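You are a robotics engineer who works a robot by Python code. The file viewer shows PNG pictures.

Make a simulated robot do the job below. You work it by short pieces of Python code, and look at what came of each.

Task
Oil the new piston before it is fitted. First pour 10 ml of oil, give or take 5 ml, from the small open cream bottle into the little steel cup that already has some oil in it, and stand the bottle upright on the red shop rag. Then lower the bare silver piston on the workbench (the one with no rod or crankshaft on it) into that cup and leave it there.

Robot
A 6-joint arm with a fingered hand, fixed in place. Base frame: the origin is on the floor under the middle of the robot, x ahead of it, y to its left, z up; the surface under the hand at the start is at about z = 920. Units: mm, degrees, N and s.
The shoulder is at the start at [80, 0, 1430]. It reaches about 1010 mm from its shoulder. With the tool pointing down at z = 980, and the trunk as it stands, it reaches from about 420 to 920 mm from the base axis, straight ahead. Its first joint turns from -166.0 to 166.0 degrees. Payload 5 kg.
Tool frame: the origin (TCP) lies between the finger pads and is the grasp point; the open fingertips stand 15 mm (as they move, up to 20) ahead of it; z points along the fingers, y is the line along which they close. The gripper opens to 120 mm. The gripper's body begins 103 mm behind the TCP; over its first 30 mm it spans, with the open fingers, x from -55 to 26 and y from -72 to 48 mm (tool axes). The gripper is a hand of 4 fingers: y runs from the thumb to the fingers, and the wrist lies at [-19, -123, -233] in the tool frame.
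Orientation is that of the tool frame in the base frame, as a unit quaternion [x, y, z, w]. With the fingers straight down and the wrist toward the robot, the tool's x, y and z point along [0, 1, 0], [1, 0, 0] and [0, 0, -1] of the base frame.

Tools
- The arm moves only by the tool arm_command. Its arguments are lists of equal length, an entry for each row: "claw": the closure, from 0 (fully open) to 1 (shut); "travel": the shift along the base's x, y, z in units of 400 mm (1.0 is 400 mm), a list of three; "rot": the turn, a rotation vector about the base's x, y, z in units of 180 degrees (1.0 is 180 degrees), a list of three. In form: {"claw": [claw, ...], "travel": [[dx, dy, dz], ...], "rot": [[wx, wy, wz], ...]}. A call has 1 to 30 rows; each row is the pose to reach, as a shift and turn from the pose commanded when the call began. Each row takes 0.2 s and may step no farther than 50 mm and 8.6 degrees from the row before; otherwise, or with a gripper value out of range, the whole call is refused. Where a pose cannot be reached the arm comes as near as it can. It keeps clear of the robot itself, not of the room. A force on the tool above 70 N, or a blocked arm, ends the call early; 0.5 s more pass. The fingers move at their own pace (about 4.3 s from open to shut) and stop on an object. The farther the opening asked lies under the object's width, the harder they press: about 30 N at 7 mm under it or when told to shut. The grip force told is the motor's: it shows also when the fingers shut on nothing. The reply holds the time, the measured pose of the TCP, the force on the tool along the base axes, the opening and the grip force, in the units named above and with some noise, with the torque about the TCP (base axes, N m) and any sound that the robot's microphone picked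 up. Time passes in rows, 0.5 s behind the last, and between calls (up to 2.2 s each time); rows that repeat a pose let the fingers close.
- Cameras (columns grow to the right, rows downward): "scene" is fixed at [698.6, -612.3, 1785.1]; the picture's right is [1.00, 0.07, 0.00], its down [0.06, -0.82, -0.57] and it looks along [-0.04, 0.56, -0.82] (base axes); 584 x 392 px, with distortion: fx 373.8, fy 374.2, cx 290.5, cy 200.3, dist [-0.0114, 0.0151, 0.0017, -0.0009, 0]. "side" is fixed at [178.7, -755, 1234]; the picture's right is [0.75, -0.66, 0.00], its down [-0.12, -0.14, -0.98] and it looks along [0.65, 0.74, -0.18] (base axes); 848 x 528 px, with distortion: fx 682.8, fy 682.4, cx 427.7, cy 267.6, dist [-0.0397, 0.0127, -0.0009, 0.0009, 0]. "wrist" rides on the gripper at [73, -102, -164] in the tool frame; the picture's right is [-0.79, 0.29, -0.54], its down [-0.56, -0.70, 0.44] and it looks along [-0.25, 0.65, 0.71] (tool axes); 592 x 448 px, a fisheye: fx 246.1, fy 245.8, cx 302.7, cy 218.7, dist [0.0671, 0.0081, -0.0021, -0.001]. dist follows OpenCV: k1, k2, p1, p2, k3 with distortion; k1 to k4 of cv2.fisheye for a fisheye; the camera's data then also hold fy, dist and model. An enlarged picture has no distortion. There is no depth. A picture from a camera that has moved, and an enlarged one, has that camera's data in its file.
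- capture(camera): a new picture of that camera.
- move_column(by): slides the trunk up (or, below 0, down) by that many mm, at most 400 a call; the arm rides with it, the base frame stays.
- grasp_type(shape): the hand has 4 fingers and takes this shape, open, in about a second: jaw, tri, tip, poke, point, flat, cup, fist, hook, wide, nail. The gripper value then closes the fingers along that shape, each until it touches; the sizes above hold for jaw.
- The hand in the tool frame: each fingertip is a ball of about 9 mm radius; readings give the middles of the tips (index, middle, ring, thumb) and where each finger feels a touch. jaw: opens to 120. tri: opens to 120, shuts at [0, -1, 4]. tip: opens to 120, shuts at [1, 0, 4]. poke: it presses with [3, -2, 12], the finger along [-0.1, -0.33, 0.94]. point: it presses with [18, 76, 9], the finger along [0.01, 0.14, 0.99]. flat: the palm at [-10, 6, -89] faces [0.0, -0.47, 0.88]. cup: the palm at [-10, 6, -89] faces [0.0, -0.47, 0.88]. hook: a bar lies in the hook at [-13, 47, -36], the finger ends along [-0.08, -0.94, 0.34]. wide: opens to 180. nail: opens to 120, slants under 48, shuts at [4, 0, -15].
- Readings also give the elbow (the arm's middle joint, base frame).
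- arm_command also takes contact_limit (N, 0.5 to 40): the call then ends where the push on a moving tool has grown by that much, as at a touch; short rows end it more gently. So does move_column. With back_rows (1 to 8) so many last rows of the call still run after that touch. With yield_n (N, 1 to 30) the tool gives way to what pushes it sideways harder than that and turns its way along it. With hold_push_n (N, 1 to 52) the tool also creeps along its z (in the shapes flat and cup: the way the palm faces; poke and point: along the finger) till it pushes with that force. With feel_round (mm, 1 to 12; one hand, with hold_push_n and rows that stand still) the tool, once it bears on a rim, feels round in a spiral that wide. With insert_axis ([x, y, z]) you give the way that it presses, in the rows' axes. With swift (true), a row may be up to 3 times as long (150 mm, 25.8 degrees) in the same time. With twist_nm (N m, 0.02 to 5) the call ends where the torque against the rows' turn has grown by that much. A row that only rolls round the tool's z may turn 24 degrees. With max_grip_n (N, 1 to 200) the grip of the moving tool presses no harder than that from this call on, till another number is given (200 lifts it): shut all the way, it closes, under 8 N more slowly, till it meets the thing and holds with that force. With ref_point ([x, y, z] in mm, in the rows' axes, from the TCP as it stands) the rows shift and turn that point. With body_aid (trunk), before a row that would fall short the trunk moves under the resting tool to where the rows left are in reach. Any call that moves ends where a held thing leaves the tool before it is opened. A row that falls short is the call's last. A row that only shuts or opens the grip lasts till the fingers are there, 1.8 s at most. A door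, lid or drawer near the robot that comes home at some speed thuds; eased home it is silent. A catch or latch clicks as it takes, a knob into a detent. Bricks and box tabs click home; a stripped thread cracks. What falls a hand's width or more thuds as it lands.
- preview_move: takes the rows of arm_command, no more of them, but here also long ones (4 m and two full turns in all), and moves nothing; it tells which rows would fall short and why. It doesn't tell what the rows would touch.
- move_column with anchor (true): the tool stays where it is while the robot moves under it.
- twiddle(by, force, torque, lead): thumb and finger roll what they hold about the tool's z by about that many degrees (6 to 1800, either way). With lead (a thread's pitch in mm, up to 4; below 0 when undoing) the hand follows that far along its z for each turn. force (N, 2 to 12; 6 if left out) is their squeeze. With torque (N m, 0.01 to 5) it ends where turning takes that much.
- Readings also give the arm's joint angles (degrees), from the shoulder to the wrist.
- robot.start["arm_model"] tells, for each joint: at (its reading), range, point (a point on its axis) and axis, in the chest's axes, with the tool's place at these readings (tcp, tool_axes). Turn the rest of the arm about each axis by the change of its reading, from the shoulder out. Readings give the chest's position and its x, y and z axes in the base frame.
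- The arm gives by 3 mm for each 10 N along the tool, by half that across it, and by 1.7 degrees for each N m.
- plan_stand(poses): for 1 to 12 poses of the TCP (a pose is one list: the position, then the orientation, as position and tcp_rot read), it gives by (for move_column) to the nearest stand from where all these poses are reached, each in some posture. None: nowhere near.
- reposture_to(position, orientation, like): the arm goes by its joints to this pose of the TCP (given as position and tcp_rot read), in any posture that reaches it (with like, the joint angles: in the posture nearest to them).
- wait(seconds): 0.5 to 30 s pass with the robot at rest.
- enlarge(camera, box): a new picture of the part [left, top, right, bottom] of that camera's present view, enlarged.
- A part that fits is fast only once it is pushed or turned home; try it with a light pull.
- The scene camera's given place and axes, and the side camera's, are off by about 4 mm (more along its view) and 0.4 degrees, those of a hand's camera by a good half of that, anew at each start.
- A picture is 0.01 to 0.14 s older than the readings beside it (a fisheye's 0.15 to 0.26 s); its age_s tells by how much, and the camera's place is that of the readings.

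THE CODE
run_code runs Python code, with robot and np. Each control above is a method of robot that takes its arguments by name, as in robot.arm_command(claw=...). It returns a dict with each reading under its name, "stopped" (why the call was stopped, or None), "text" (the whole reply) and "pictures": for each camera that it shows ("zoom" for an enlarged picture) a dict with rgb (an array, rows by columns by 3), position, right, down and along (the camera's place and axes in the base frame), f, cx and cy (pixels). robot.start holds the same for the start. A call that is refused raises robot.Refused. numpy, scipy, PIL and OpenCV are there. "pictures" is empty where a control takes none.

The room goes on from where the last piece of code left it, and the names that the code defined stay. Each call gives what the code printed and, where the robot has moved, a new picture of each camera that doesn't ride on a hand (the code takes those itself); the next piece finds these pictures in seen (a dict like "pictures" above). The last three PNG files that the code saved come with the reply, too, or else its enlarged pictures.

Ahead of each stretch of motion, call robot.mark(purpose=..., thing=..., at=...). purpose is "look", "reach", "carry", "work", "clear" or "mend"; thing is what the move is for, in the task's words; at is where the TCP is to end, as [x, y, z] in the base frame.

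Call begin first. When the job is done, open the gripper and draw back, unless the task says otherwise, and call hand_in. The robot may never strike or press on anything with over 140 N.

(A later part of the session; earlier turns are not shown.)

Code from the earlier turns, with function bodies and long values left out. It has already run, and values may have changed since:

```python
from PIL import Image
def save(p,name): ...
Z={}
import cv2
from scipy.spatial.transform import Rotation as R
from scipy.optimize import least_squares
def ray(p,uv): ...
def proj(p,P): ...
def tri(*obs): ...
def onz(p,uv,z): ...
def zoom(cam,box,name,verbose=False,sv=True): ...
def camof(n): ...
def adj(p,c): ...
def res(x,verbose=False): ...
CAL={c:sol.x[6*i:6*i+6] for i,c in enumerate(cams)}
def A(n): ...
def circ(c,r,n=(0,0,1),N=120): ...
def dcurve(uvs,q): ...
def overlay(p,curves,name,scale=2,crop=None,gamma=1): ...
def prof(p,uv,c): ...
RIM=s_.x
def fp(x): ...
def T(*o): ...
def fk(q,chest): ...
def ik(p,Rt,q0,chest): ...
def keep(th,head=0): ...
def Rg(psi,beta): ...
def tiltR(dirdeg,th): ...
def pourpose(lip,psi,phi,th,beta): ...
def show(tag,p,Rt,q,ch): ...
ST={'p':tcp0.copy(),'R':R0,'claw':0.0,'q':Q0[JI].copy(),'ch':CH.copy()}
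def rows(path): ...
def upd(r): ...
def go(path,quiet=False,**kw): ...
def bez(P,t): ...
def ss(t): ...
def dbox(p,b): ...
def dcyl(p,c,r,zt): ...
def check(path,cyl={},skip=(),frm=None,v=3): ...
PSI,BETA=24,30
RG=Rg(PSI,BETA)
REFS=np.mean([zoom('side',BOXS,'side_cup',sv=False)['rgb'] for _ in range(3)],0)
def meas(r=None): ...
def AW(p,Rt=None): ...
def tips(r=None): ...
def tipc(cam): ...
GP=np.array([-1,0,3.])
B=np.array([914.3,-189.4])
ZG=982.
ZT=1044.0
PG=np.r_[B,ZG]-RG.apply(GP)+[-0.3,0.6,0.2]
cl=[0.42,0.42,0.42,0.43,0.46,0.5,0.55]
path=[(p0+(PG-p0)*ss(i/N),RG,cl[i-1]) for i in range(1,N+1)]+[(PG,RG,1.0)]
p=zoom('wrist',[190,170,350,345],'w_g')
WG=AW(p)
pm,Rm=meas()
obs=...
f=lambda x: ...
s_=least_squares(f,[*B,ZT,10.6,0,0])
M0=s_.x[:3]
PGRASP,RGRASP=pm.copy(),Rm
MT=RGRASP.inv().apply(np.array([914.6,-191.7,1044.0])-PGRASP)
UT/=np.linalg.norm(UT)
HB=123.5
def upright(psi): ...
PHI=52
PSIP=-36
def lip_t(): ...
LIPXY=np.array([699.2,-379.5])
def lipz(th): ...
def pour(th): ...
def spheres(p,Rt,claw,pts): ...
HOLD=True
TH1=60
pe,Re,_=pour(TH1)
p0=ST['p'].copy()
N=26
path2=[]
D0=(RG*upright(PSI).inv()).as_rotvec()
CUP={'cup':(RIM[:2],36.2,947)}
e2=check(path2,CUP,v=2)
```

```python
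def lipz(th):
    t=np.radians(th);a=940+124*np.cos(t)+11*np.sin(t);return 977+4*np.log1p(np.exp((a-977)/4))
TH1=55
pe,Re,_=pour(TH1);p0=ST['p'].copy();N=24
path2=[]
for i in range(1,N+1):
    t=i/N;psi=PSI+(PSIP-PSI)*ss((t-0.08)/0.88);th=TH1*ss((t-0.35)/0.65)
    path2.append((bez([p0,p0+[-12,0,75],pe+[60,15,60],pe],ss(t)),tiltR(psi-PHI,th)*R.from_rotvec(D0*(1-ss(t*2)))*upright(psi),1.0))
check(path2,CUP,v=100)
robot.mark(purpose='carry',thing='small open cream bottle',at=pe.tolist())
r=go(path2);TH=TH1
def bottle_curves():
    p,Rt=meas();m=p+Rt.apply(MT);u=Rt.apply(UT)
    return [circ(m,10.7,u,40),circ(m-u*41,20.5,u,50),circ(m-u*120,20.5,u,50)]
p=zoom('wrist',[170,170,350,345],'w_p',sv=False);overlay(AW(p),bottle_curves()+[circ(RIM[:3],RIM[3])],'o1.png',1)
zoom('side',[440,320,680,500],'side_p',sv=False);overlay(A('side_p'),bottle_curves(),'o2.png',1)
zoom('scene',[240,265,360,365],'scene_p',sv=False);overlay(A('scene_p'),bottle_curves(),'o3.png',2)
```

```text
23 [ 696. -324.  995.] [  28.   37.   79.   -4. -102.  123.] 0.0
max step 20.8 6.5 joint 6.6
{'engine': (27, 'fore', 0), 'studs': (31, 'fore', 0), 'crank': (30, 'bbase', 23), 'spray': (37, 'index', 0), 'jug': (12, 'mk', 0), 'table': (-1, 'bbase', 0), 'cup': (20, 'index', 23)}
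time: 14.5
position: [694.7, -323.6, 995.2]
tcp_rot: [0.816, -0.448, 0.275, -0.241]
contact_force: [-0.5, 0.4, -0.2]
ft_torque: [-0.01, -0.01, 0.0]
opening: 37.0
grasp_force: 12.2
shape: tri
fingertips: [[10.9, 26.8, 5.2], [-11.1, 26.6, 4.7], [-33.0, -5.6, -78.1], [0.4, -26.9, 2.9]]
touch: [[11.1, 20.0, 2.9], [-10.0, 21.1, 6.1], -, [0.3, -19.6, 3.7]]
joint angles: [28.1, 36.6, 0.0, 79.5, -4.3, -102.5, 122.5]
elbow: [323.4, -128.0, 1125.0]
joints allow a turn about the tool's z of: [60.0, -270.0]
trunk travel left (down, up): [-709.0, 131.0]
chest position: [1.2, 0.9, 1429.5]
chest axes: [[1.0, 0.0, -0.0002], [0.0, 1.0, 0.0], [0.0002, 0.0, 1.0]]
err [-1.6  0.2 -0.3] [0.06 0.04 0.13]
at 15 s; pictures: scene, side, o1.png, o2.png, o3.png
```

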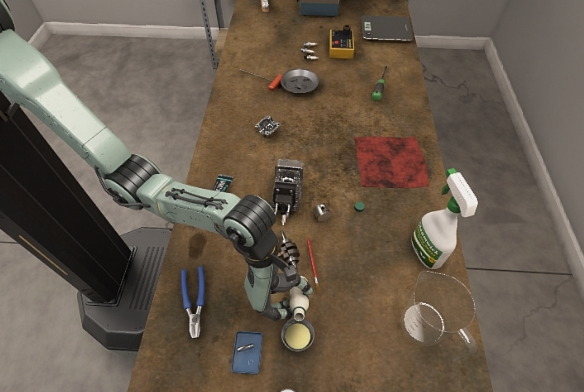

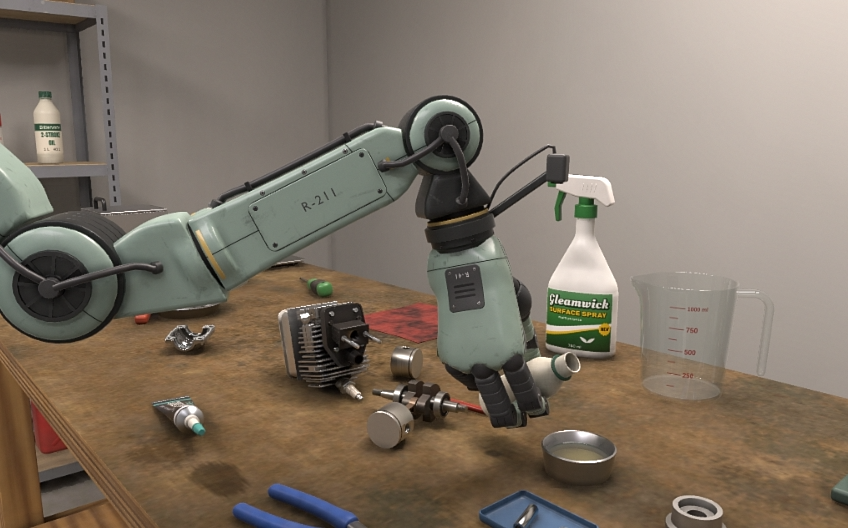

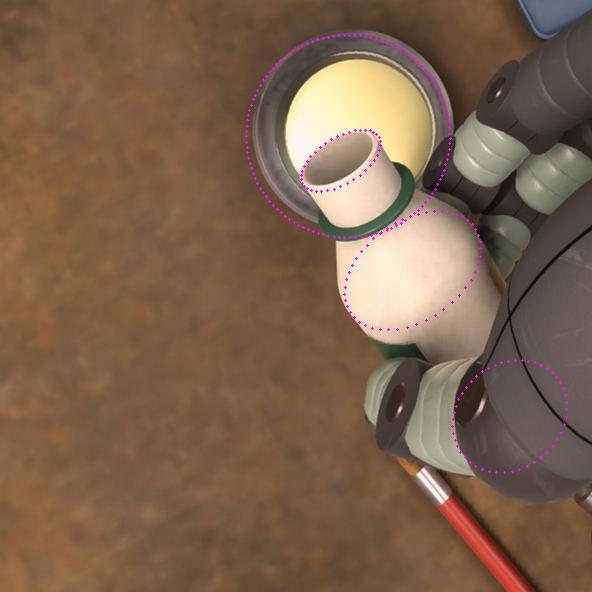

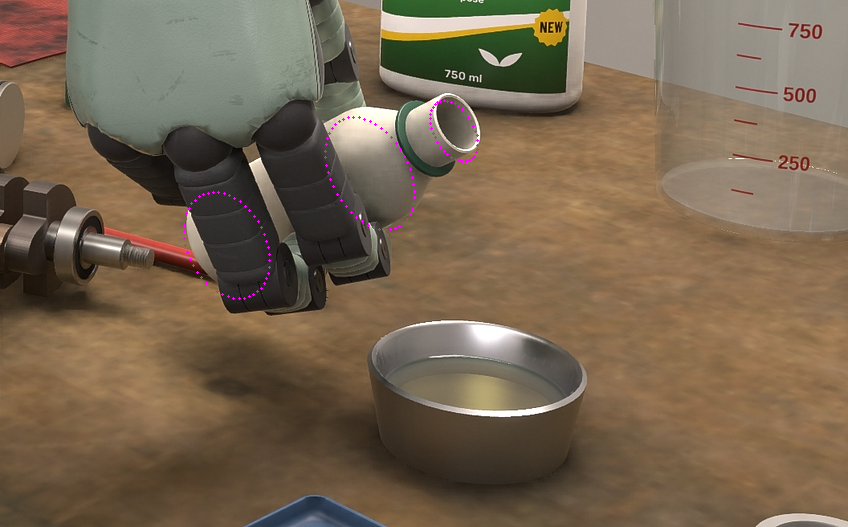

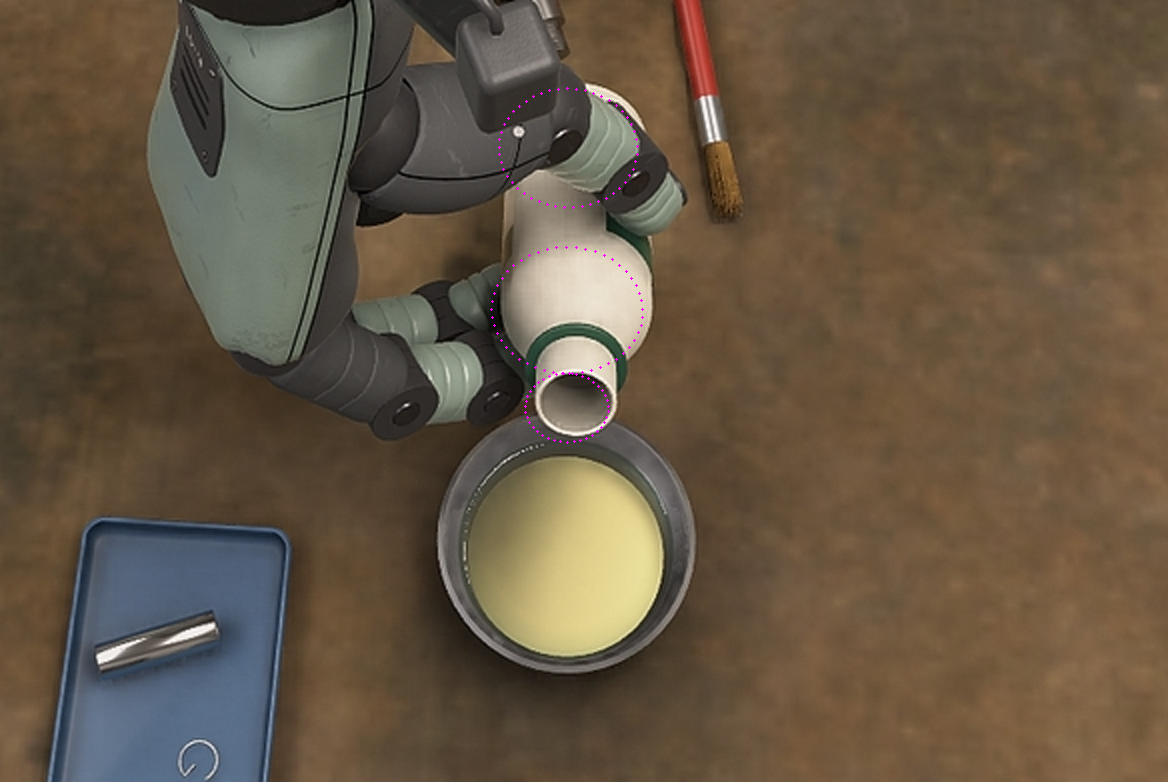

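```python
from scipy.ndimage import map_coordinates,gaussian_filter1d
def rin(z): return 34.0-(947-z)*(36.1-31.3)/26
ZS=np.arange(926,946.01,0.1);ANG=np.radians(np.arange(-15,90,0.5))
def unwrap(p,rgb=None):
    rgb=np.asarray(p['rgb'] if rgb is None else rgb,float);c=adj(p,CAL['side'])
    zz,aa=np.meshgrid(ZS,ANG,indexing='ij')
    uv=proj(c,np.c_[(RIM[0]+rin(zz)*np.cos(aa)).ravel(),(RIM[1]+rin(zz)*np.sin(aa)).ravel(),zz.ravel()])
    return np.stack([map_coordinates(rgb[...,k],[uv[:,1],uv[:,0]],order=1).reshape(zz.shape) for k in range(3)],-1)
def level(p,rgb=None):
    U=unwrap(p,rgb);g=(U[...,1]-(U[...,0]+U[...,2])/2)/(U.mean(-1)+10);out=[]
    for a,b in((-15,5),(5,25),(25,45),(72,89)):
        m=(ANG>=np.radians(a))&(ANG<np.radians(b));pr=g[:,m].mean(1);d=-gaussian_filter1d(pr,4,order=1);d[ZS<931]=-9;d[ZS>944]=-9
        out.append(ZS[d.argmax()])
    return np.array(out)
L0=level(Z['side_cup'],REFS);print('ref',L0)
BOXP=[515,375,645,490]
p=zoom('side',BOXP,'side_l',sv=False);print(level(p),p['f'])
def ml(lv):
    dz=np.median(lv-L0);z=np.median(L0)+dz/2;return np.pi*rin(z)**2*dz/1000
print(ml(level(p)))
U=np.concatenate([unwrap(Z['side_cup'],REFS)[::-1],unwrap(p)[::-1]],1)
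Image.fromarray(U.astype(np.uint8)).resize((U.shape[1]*3,U.shape[0]*3)).save('u.png')
```

```text
ref [936.3 936.4 936.2 936.2]
[936.3 936.4 936.2 936.2] 3080.7
0.0
at 15 s; pictures: u.png
```

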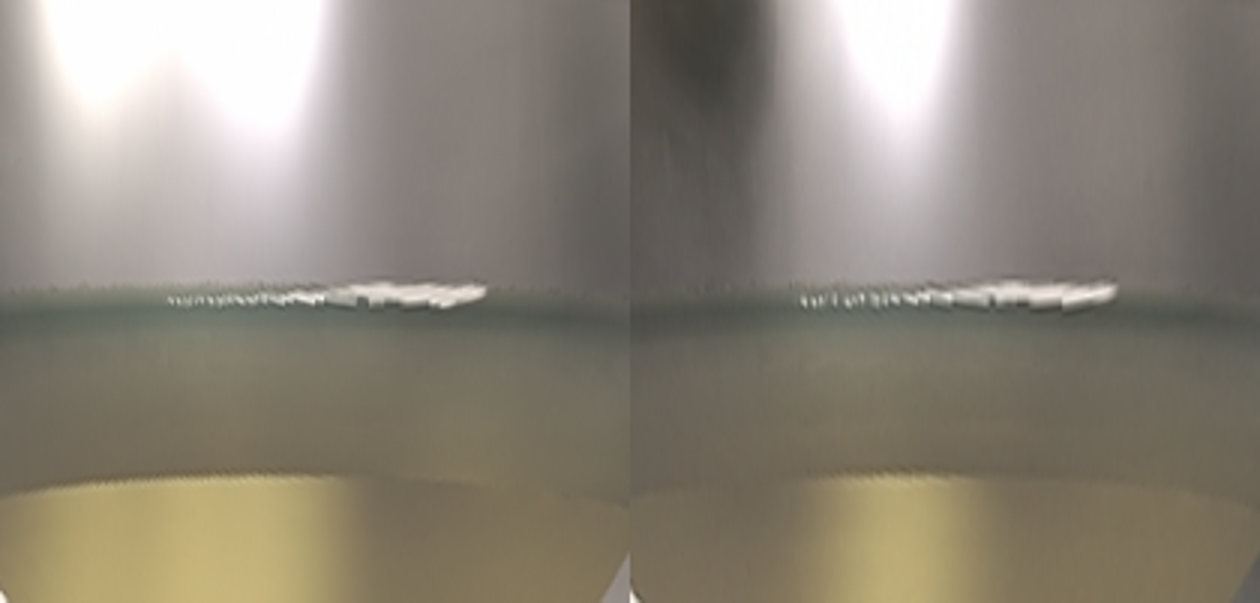

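```python
LOG=[]
def truetilt(): return np.degrees(np.arccos(meas()[1].apply(UT)[2]))
def look(name='pv.png'):
    p=zoom('side',BOXP,'side_l',sv=False);lv=level(p);v=ml(lv)
    c=zoom('scene',[252,295,345,358],'scene_l',sv=False)
    a=np.asarray(p['rgb']).astype(np.uint8)[:,150:700];b=cv2.resize(np.asarray(c['rgb']).astype(np.uint8)[:,130:460],None,fx=527/391,fy=527/391,interpolation=cv2.INTER_CUBIC)[:527]
    Image.fromarray(np.concatenate([a,b],1)).save(name)
    LOG.append((ST['last']['time'],TH,v));print('t',ST['last']['time'],'tilt',TH,round(truetilt(),2),'level',lv,'ml',round(v,1));return v
def tilt_to(th,n):
    global TH
    r=go([pour(TH+(th-TH)*(ss(i/n) if n>3 else i/n)) for i in range(1,n+1)],quiet=True);TH=th;return r
robot.mark(purpose='work',thing='pour oil from the small cream bottle into the little steel cup',at=pour(80)[0].tolist())
r=tilt_to(68,9);print(r['contact_force'],r['opening'])
look()
```

```text
[0.3, 0.4, -0.4] 37.0
t 16.6 tilt 68 68.01 level [936.3 936.4 936.2 936.2] ml 0.0
at 17 s; pictures: scene, side, pv.png
```

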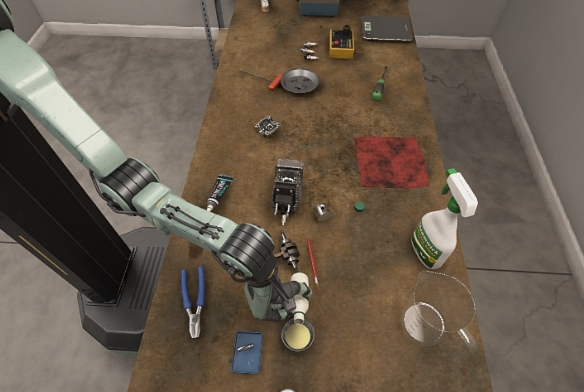

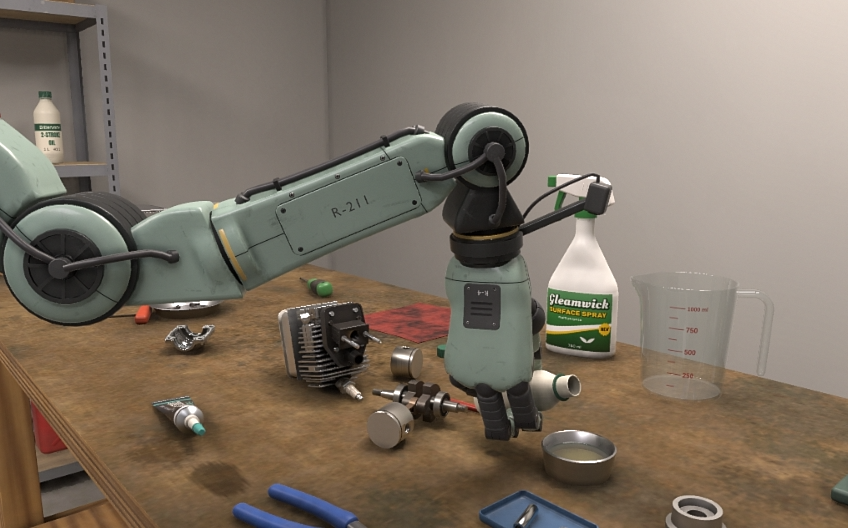

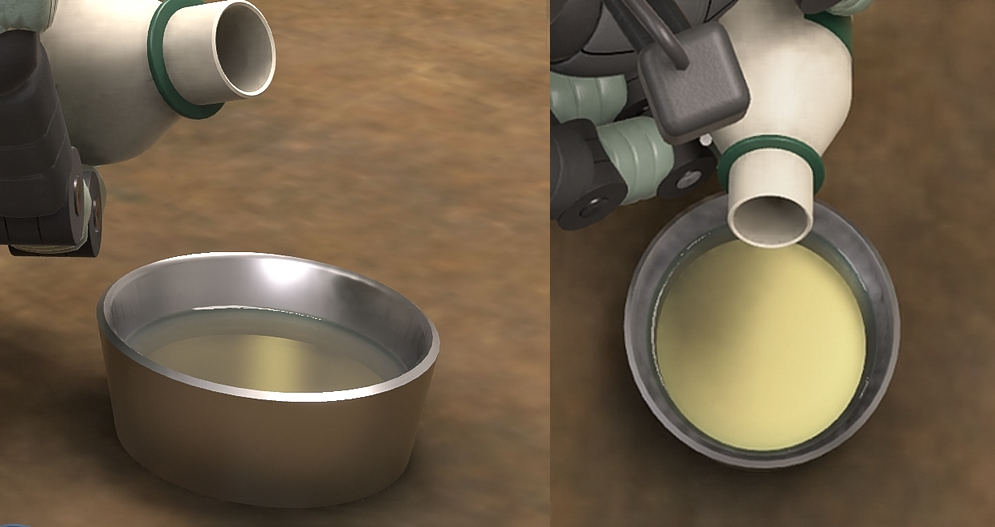

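```python
def look(name='pv.png'):
    p=zoom('side',BOXP,'side_l',sv=False);lv=level(p);v=ml(lv)
    c=zoom('scene',[252,295,345,358],'scene_l',sv=False)
    w=zoom('wrist',[225,185,305,265],'w_l',sv=False)
    a=np.asarray(p['rgb']).astype(np.uint8)[:,150:650];b=cv2.resize(np.asarray(c['rgb']).astype(np.uint8)[:,160:430],None,fx=527/391,fy=527/391,interpolation=cv2.INTER_CUBIC)[:527]
    Image.fromarray(np.concatenate([a,b,cv2.resize(np.asarray(w['rgb']).astype(np.uint8),(527,527))],1)).save(name)
    LOG.append((ST['last']['time'],TH,v));print('t',ST['last']['time'],'tilt',TH,round(truetilt(),2),'level',lv,'ml',round(v,1));return v
print([(t,round(float(keep(t,-12*np.cos(np.radians(t)))),1),round(float(keep(t)),1)) for t in range(68,90,2)])
r=tilt_to(73,6);print(r['contact_force'],r['opening'])
look()
```

```text
[(68, 94.0, 102.5), (70, 91.0, 99.7), (72, 87.4, 96.3), (74, 82.8, 91.9), (76, 76.9, 86.3), (78, 69.8, 78.8), (80, 62.1, 69.9), (82, 54.0, 60.4), (84, 45.9, 50.7), (86, 37.9, 41.0), (88, 30.1, 31.5)]
[-0.3, -0.4, -0.3] 37.0
t 18.0 tilt 73 72.98 level [936.3 936.4 936.2 936.2] ml 0.0
at 19 s; pictures: scene, side, pv.png
```

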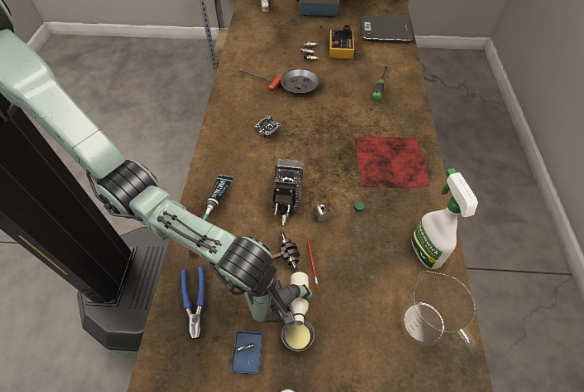

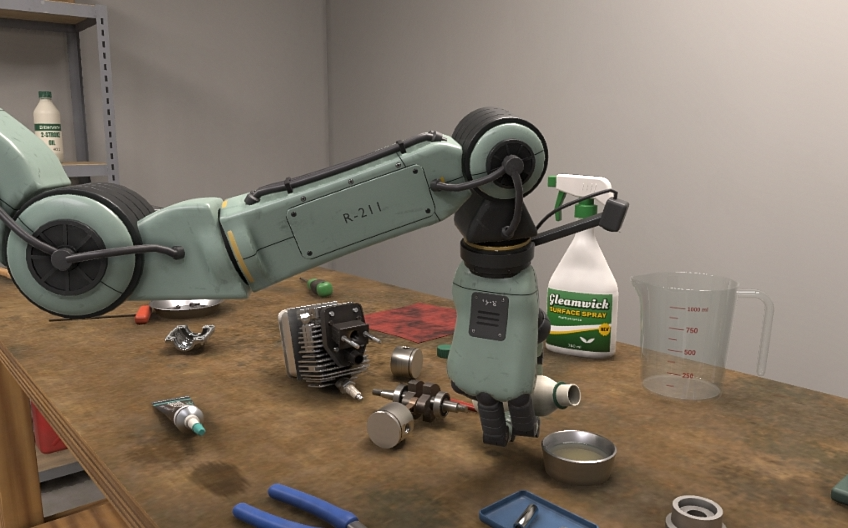

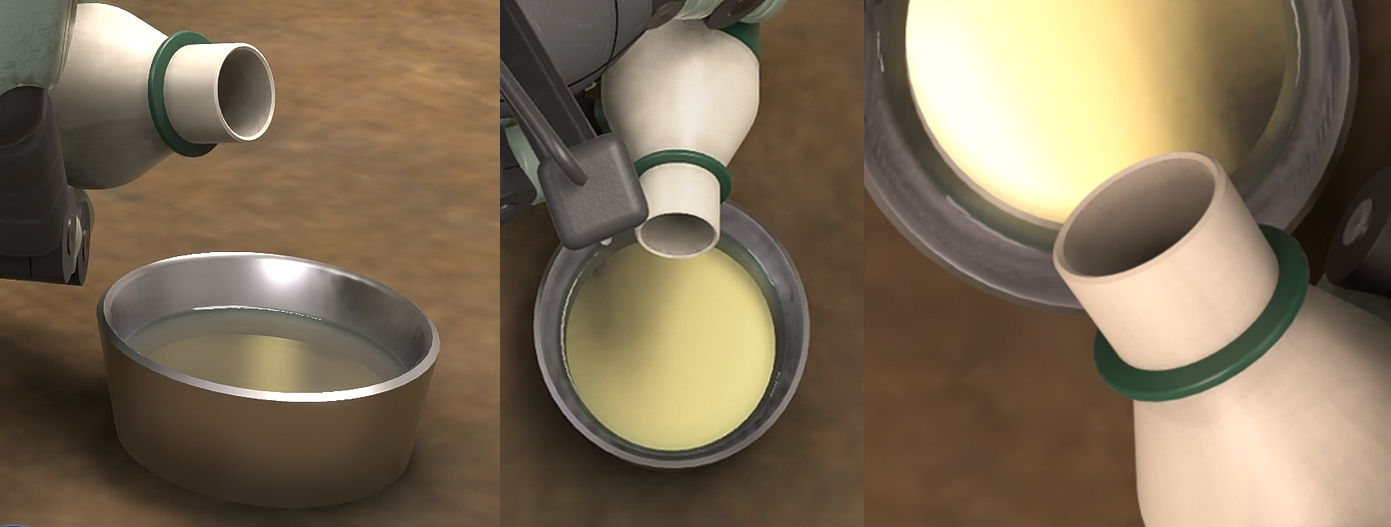

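```python
def stream():
    U=unwrap(Z['side_l']);m=(ZS>941.5)&(ZS<945);y=((U[m][...,0]+U[m][...,1])/2-U[m][...,2]).mean(0);g=U[m].mean((0,2))
    return round(float((y-gaussian_filter1d(y,15)).max()),1),round(float(abs(g-gaussian_filter1d(g,3)).max()),1)
def neck():
    im=np.asarray(Z['w_l']['rgb'],float)[190:250,270:350];return im
N0=neck();print(stream())
for k in range(3):
    tilt_to(TH+1.5,2);v=look(f'pv{k}.png');s=stream();n=neck()
    d=cv2.GaussianBlur((n/n.mean()-N0/N0.mean()),(0,0),2);N0=n;print(s,round(float(abs(d).max()),3))
    if v>0.4 or s[0]>6 or s[1]>8 or abs(d).max()>0.15: break
```

```text
(1.5, 3.6)
t 19.6 tilt 74.5 74.39 level [936.3 936.4 936.2 936.2] ml 0.0
(1.4, 3.6) 0.1
t 21.3 tilt 76.0 75.87 level [936.4 936.4 936.2 936.2] ml 0.0
(1.3, 4.1) 0.257
at 22 s; pictures: scene, side, pv0.png, pv1.png
```

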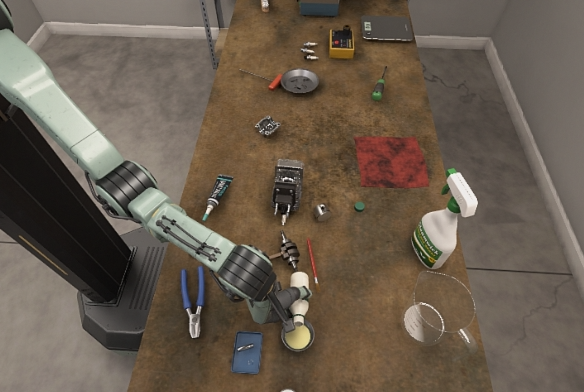

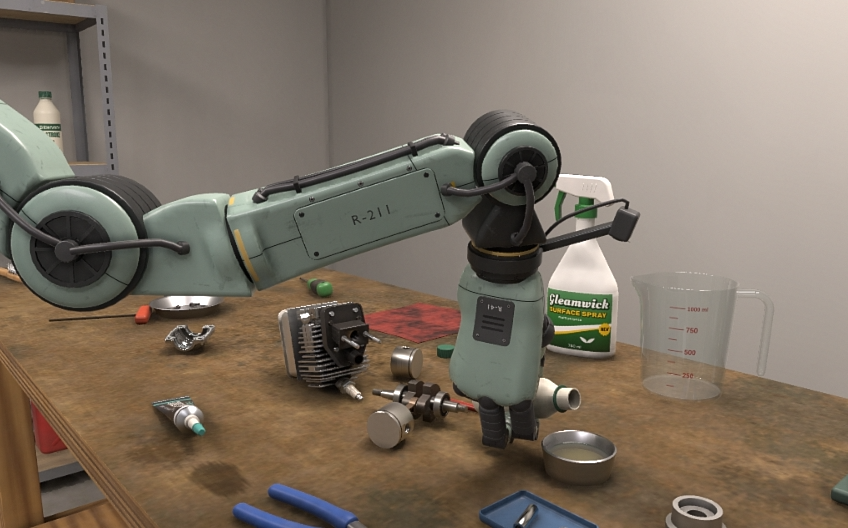

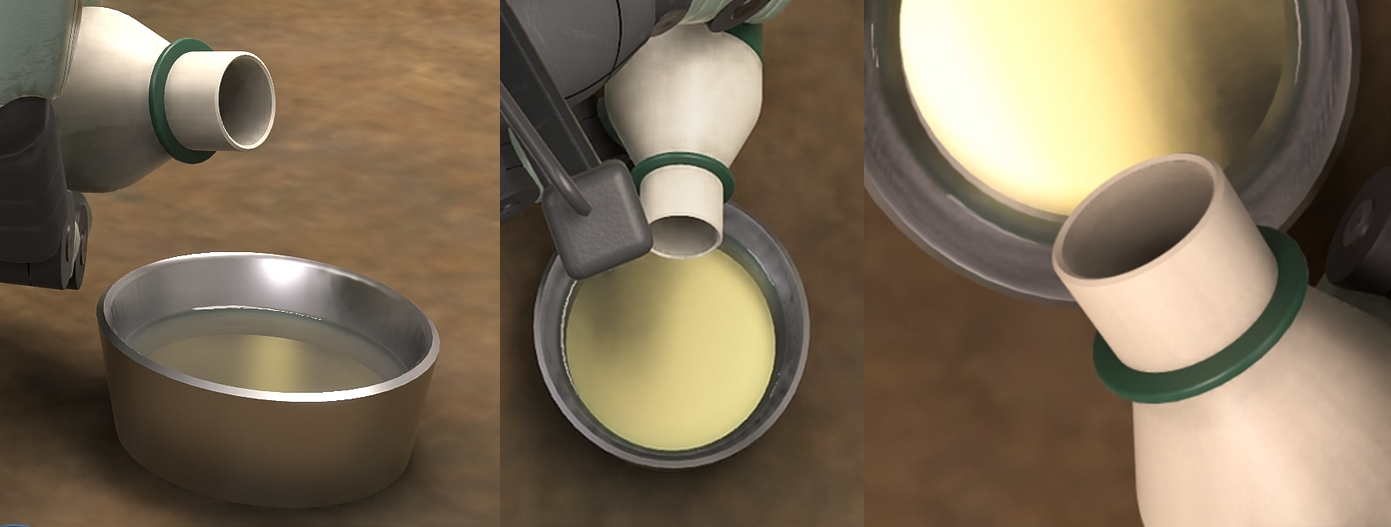

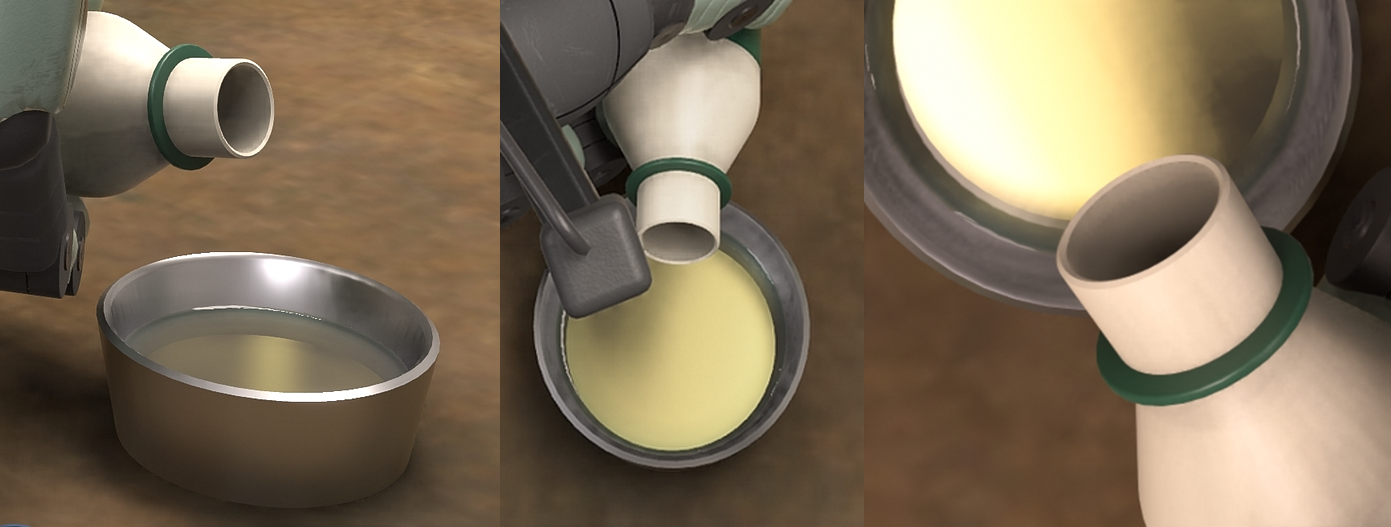

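```python
r=tilt_to(78.5,3);v=look();print(stream(),r['opening'],r.get('touch'))
```

```text
t 23.1 tilt 78.5 78.52 level [936.3 936.4 936.2 936.2] ml 0.0
(1.3, 4.4) 36.5 [[10.4, 18.7, 3.6], [-10.8, 21.0, 6.1], None, [-0.1, -20.3, 2.6]]
at 24 s; pictures: scene, side, pv.png
```

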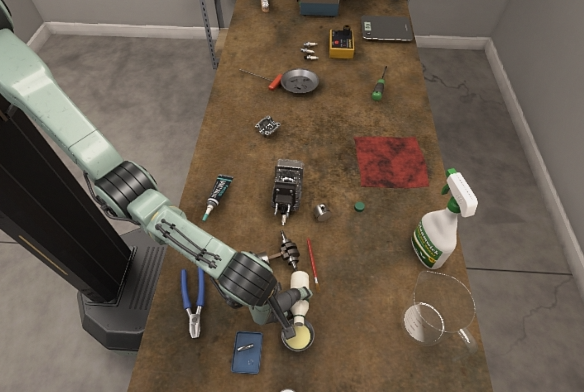

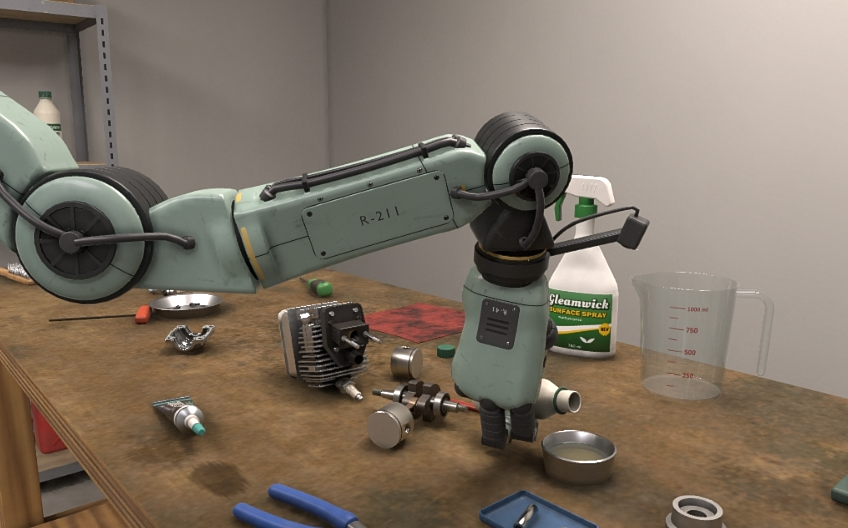

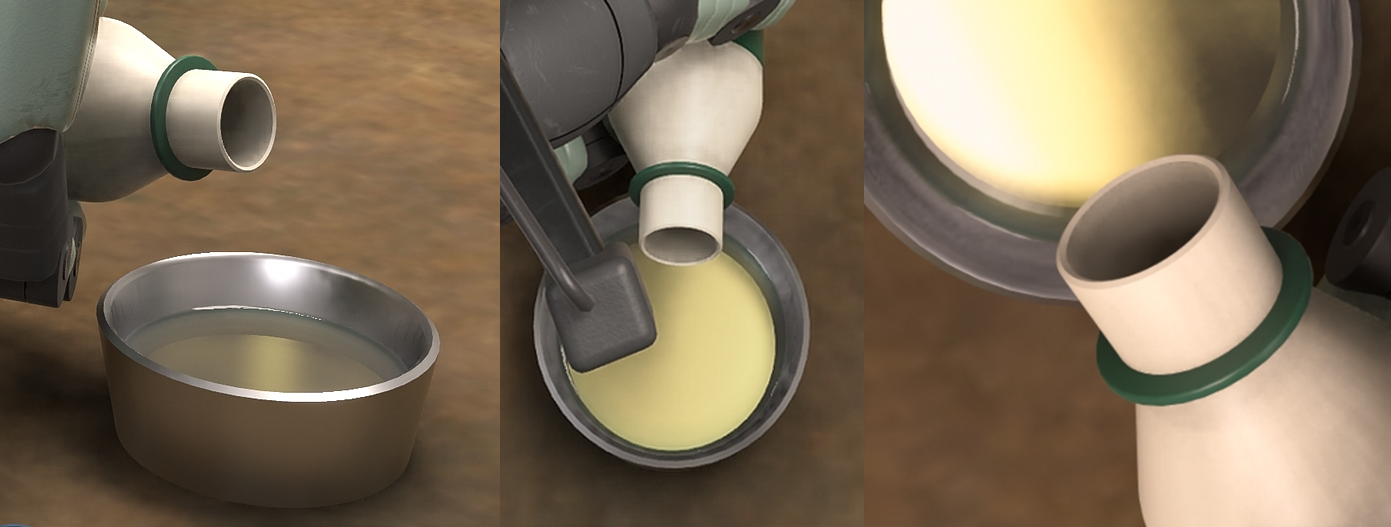

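```python
def neck():
    im=np.asarray(Z['w_l']['rgb'],float)[222:268,285:340];return im
N0=neck()
for k in range(3):
    tilt_to(TH+2,2);v=look(f'pv{k}.png');s=stream();n=neck()
    d=cv2.GaussianBlur((n/n.mean()-N0/N0.mean()),(0,0),2);N0=n;print(s,round(float(abs(d).max()),3))
    if v>0.4 or s[0]>4 or s[1]>7 or abs(d).max()>0.08: break
```

```text
t 24.4 tilt 80.5 80.39 level [936.4 936.4 936.2 936.2] ml 0.0
(1.2, 5.3) 0.085
at 25 s; pictures: scene, side, pv0.png
```

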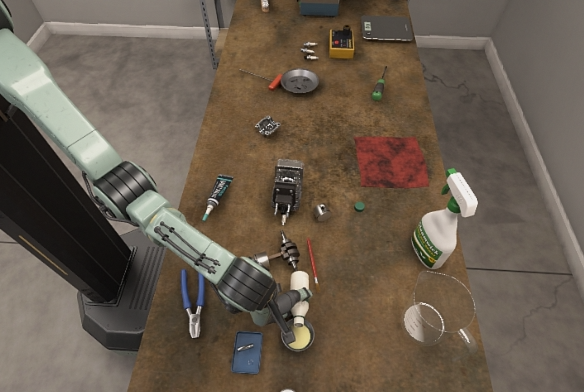

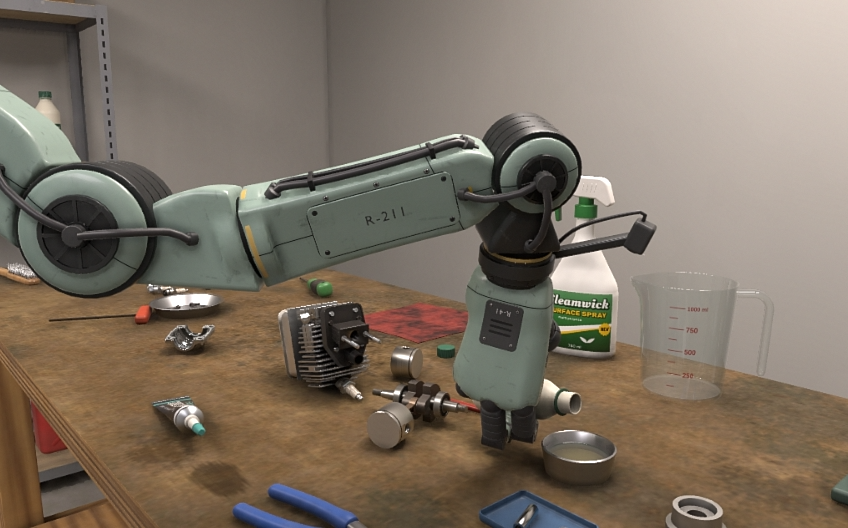

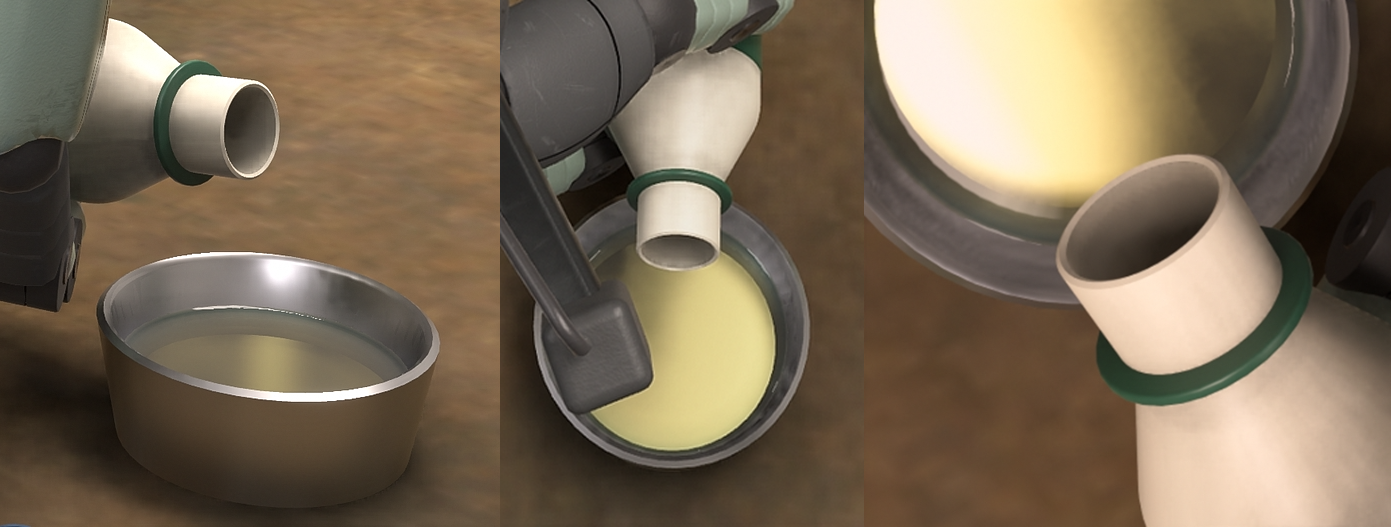

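```python
for k in range(3):
    tilt_to(TH+1.75,2);v=look(f'pv{k}.png');s=stream();n=neck()
    d=cv2.GaussianBlur((n/n.mean((0,1))-N0/N0.mean((0,1))),(0,0),2);N0=n;print(s,round(float(abs(d).max()),3))
    if v>0.4 or s[0]>4 or s[1]>9 or abs(d).max()>0.1: break
```

```text
t 25.8 tilt 82.25 82.18 level [936.3 936.4 936.2 936.2] ml 0.0
(1.1, 5.2) 0.061
t 27.4 tilt 84.0 84.18 level [936.3 936.4 936.2 936.2] ml 0.0
(1.1, 5.3) 0.06
t 28.8 tilt 85.75 85.74 level [936.3 936.4 936.1 936.2] ml 0.0
(1.2, 6.1) 0.302
at 29 s; pictures: scene, side, pv0.png, pv1.png, pv2.png
```

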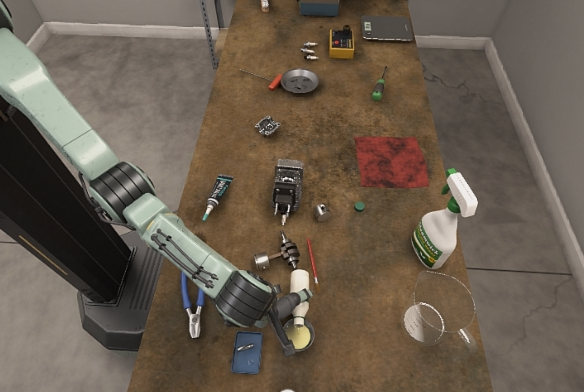

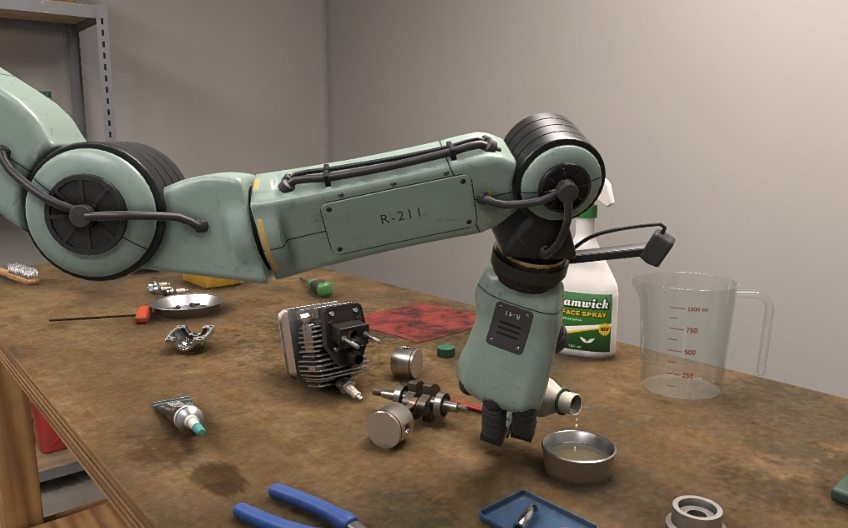

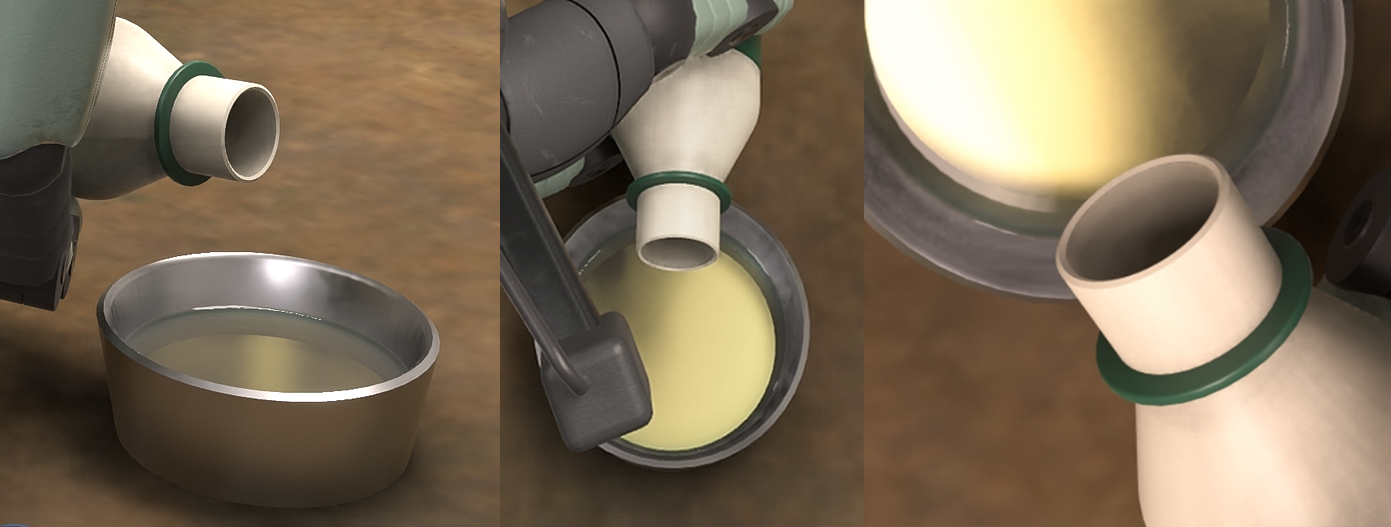

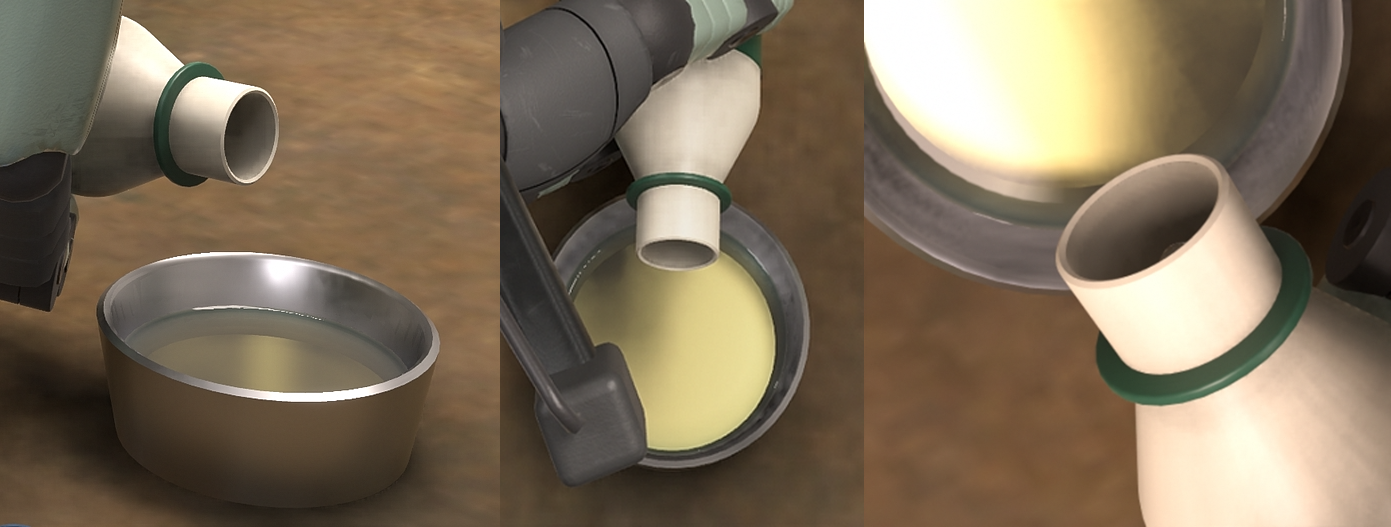

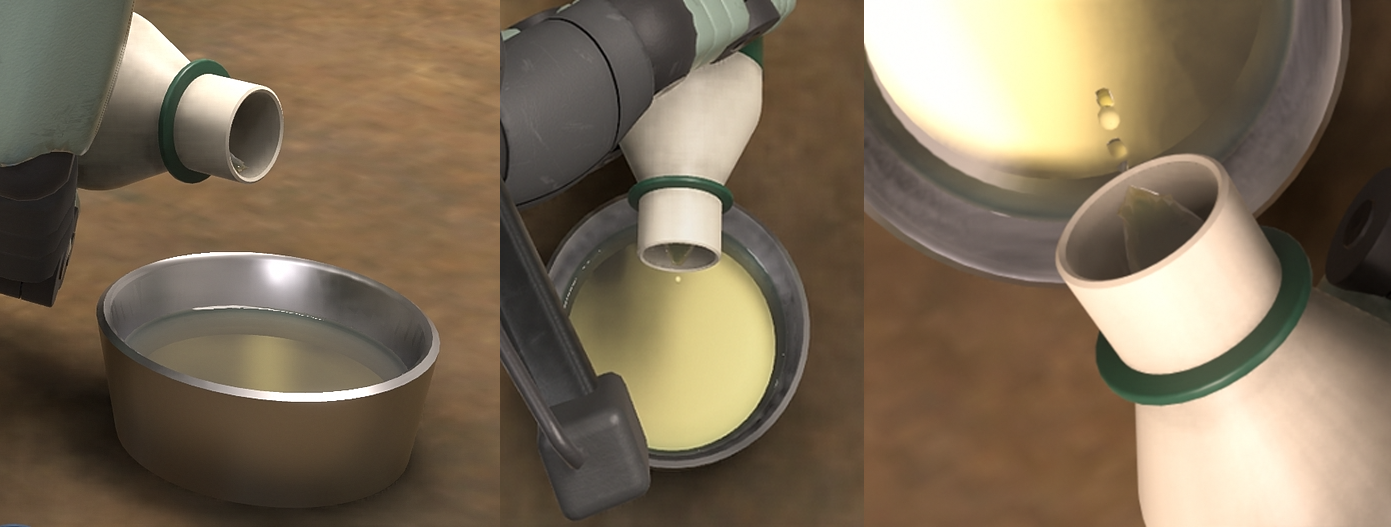

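```python
def gauge():
    p=zoom('side',BOXP,'side_l',sv=False);lv=level(p);return ml(lv),lv
def back():
    global TH
    ths=[TH-d for d in (2,5,9,13,17,20,22,23)]
    r=go([pour(t) for t in ths],quiet=True);TH=ths[-1]
hist=[];shots=[]
v,lv=gauge();print('start',round(v,1),lv)
if v<6: r=tilt_to(TH+1.25,2)
else: r=robot.wait(seconds=0.5)
tl=r['time']
for k in range(60):
    t=r['time'];v,lv=gauge();hist.append((t,v));shots.append(np.asarray(Z['side_l']['rgb']).astype(np.uint8)[:,230:620])
    j=max(0,len(hist)-3);rate=(v-hist[j][1])/(t-hist[j][0]) if t>hist[j][0] else 0
    print(t,TH,lv,round(v,1),round(rate,2))
    if v+max(rate,0)*0.9>=9.6: break
    if len(hist)>1 and rate<0.9 and t-tl>1.2 and TH<93:
        r=tilt_to(TH+(0.8 if v<6.5 else 0.5),1);tl=r['time']
    else: r=robot.wait(seconds=0.5)
back()
look()
idx=np.linspace(0,len(shots)-1,4).astype(int);Image.fromarray(np.concatenate([shots[i] for i in idx],1)).save('seq.png')
```

```text
start 0.3 [936.4 936.5 936.2 936.3]
30.4 87.0 [936.6 936.6 936.4 936.4] 0.6 0
31.2 87.0 [937.2 937.4 937.4 937.1] 3.1 3.04
32.0 87.0 [937.7 937.7 937.8 937.6] 4.5 2.44
32.8 87.0 [938.  938.1 938.1 937.9] 5.5 1.53
33.6 87.0 [938.1 938.3 938.4 938.1] 6.2 1.03
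34.5 87.0 [938.3 938.5 938.5 938.3] 6.8 0.77
35.0 87.5 [938.4 938.6 938.6 938.3] 7.0 0.59
35.5 87.5 [938.4 938.5 938.6 938.3] 6.8 0.0
36.0 87.5 [938.5 938.4 938.3 938.3] 6.8 -0.16
36.5 87.5 [938.4 938.4 938.2 938.3] 6.7 -0.16
37.1 88.0 [938.5 938.6 938.4 938.4] 7.2 0.3
37.9 88.0 [938.9 939.1 939.1 938.9] 8.8 1.54
t 39.9 tilt 65.0 65.1 level [939.2 939.3 939.  939.1] ml 9.5
at 40 s; pictures: scene, side, pv.png, seq.png
```

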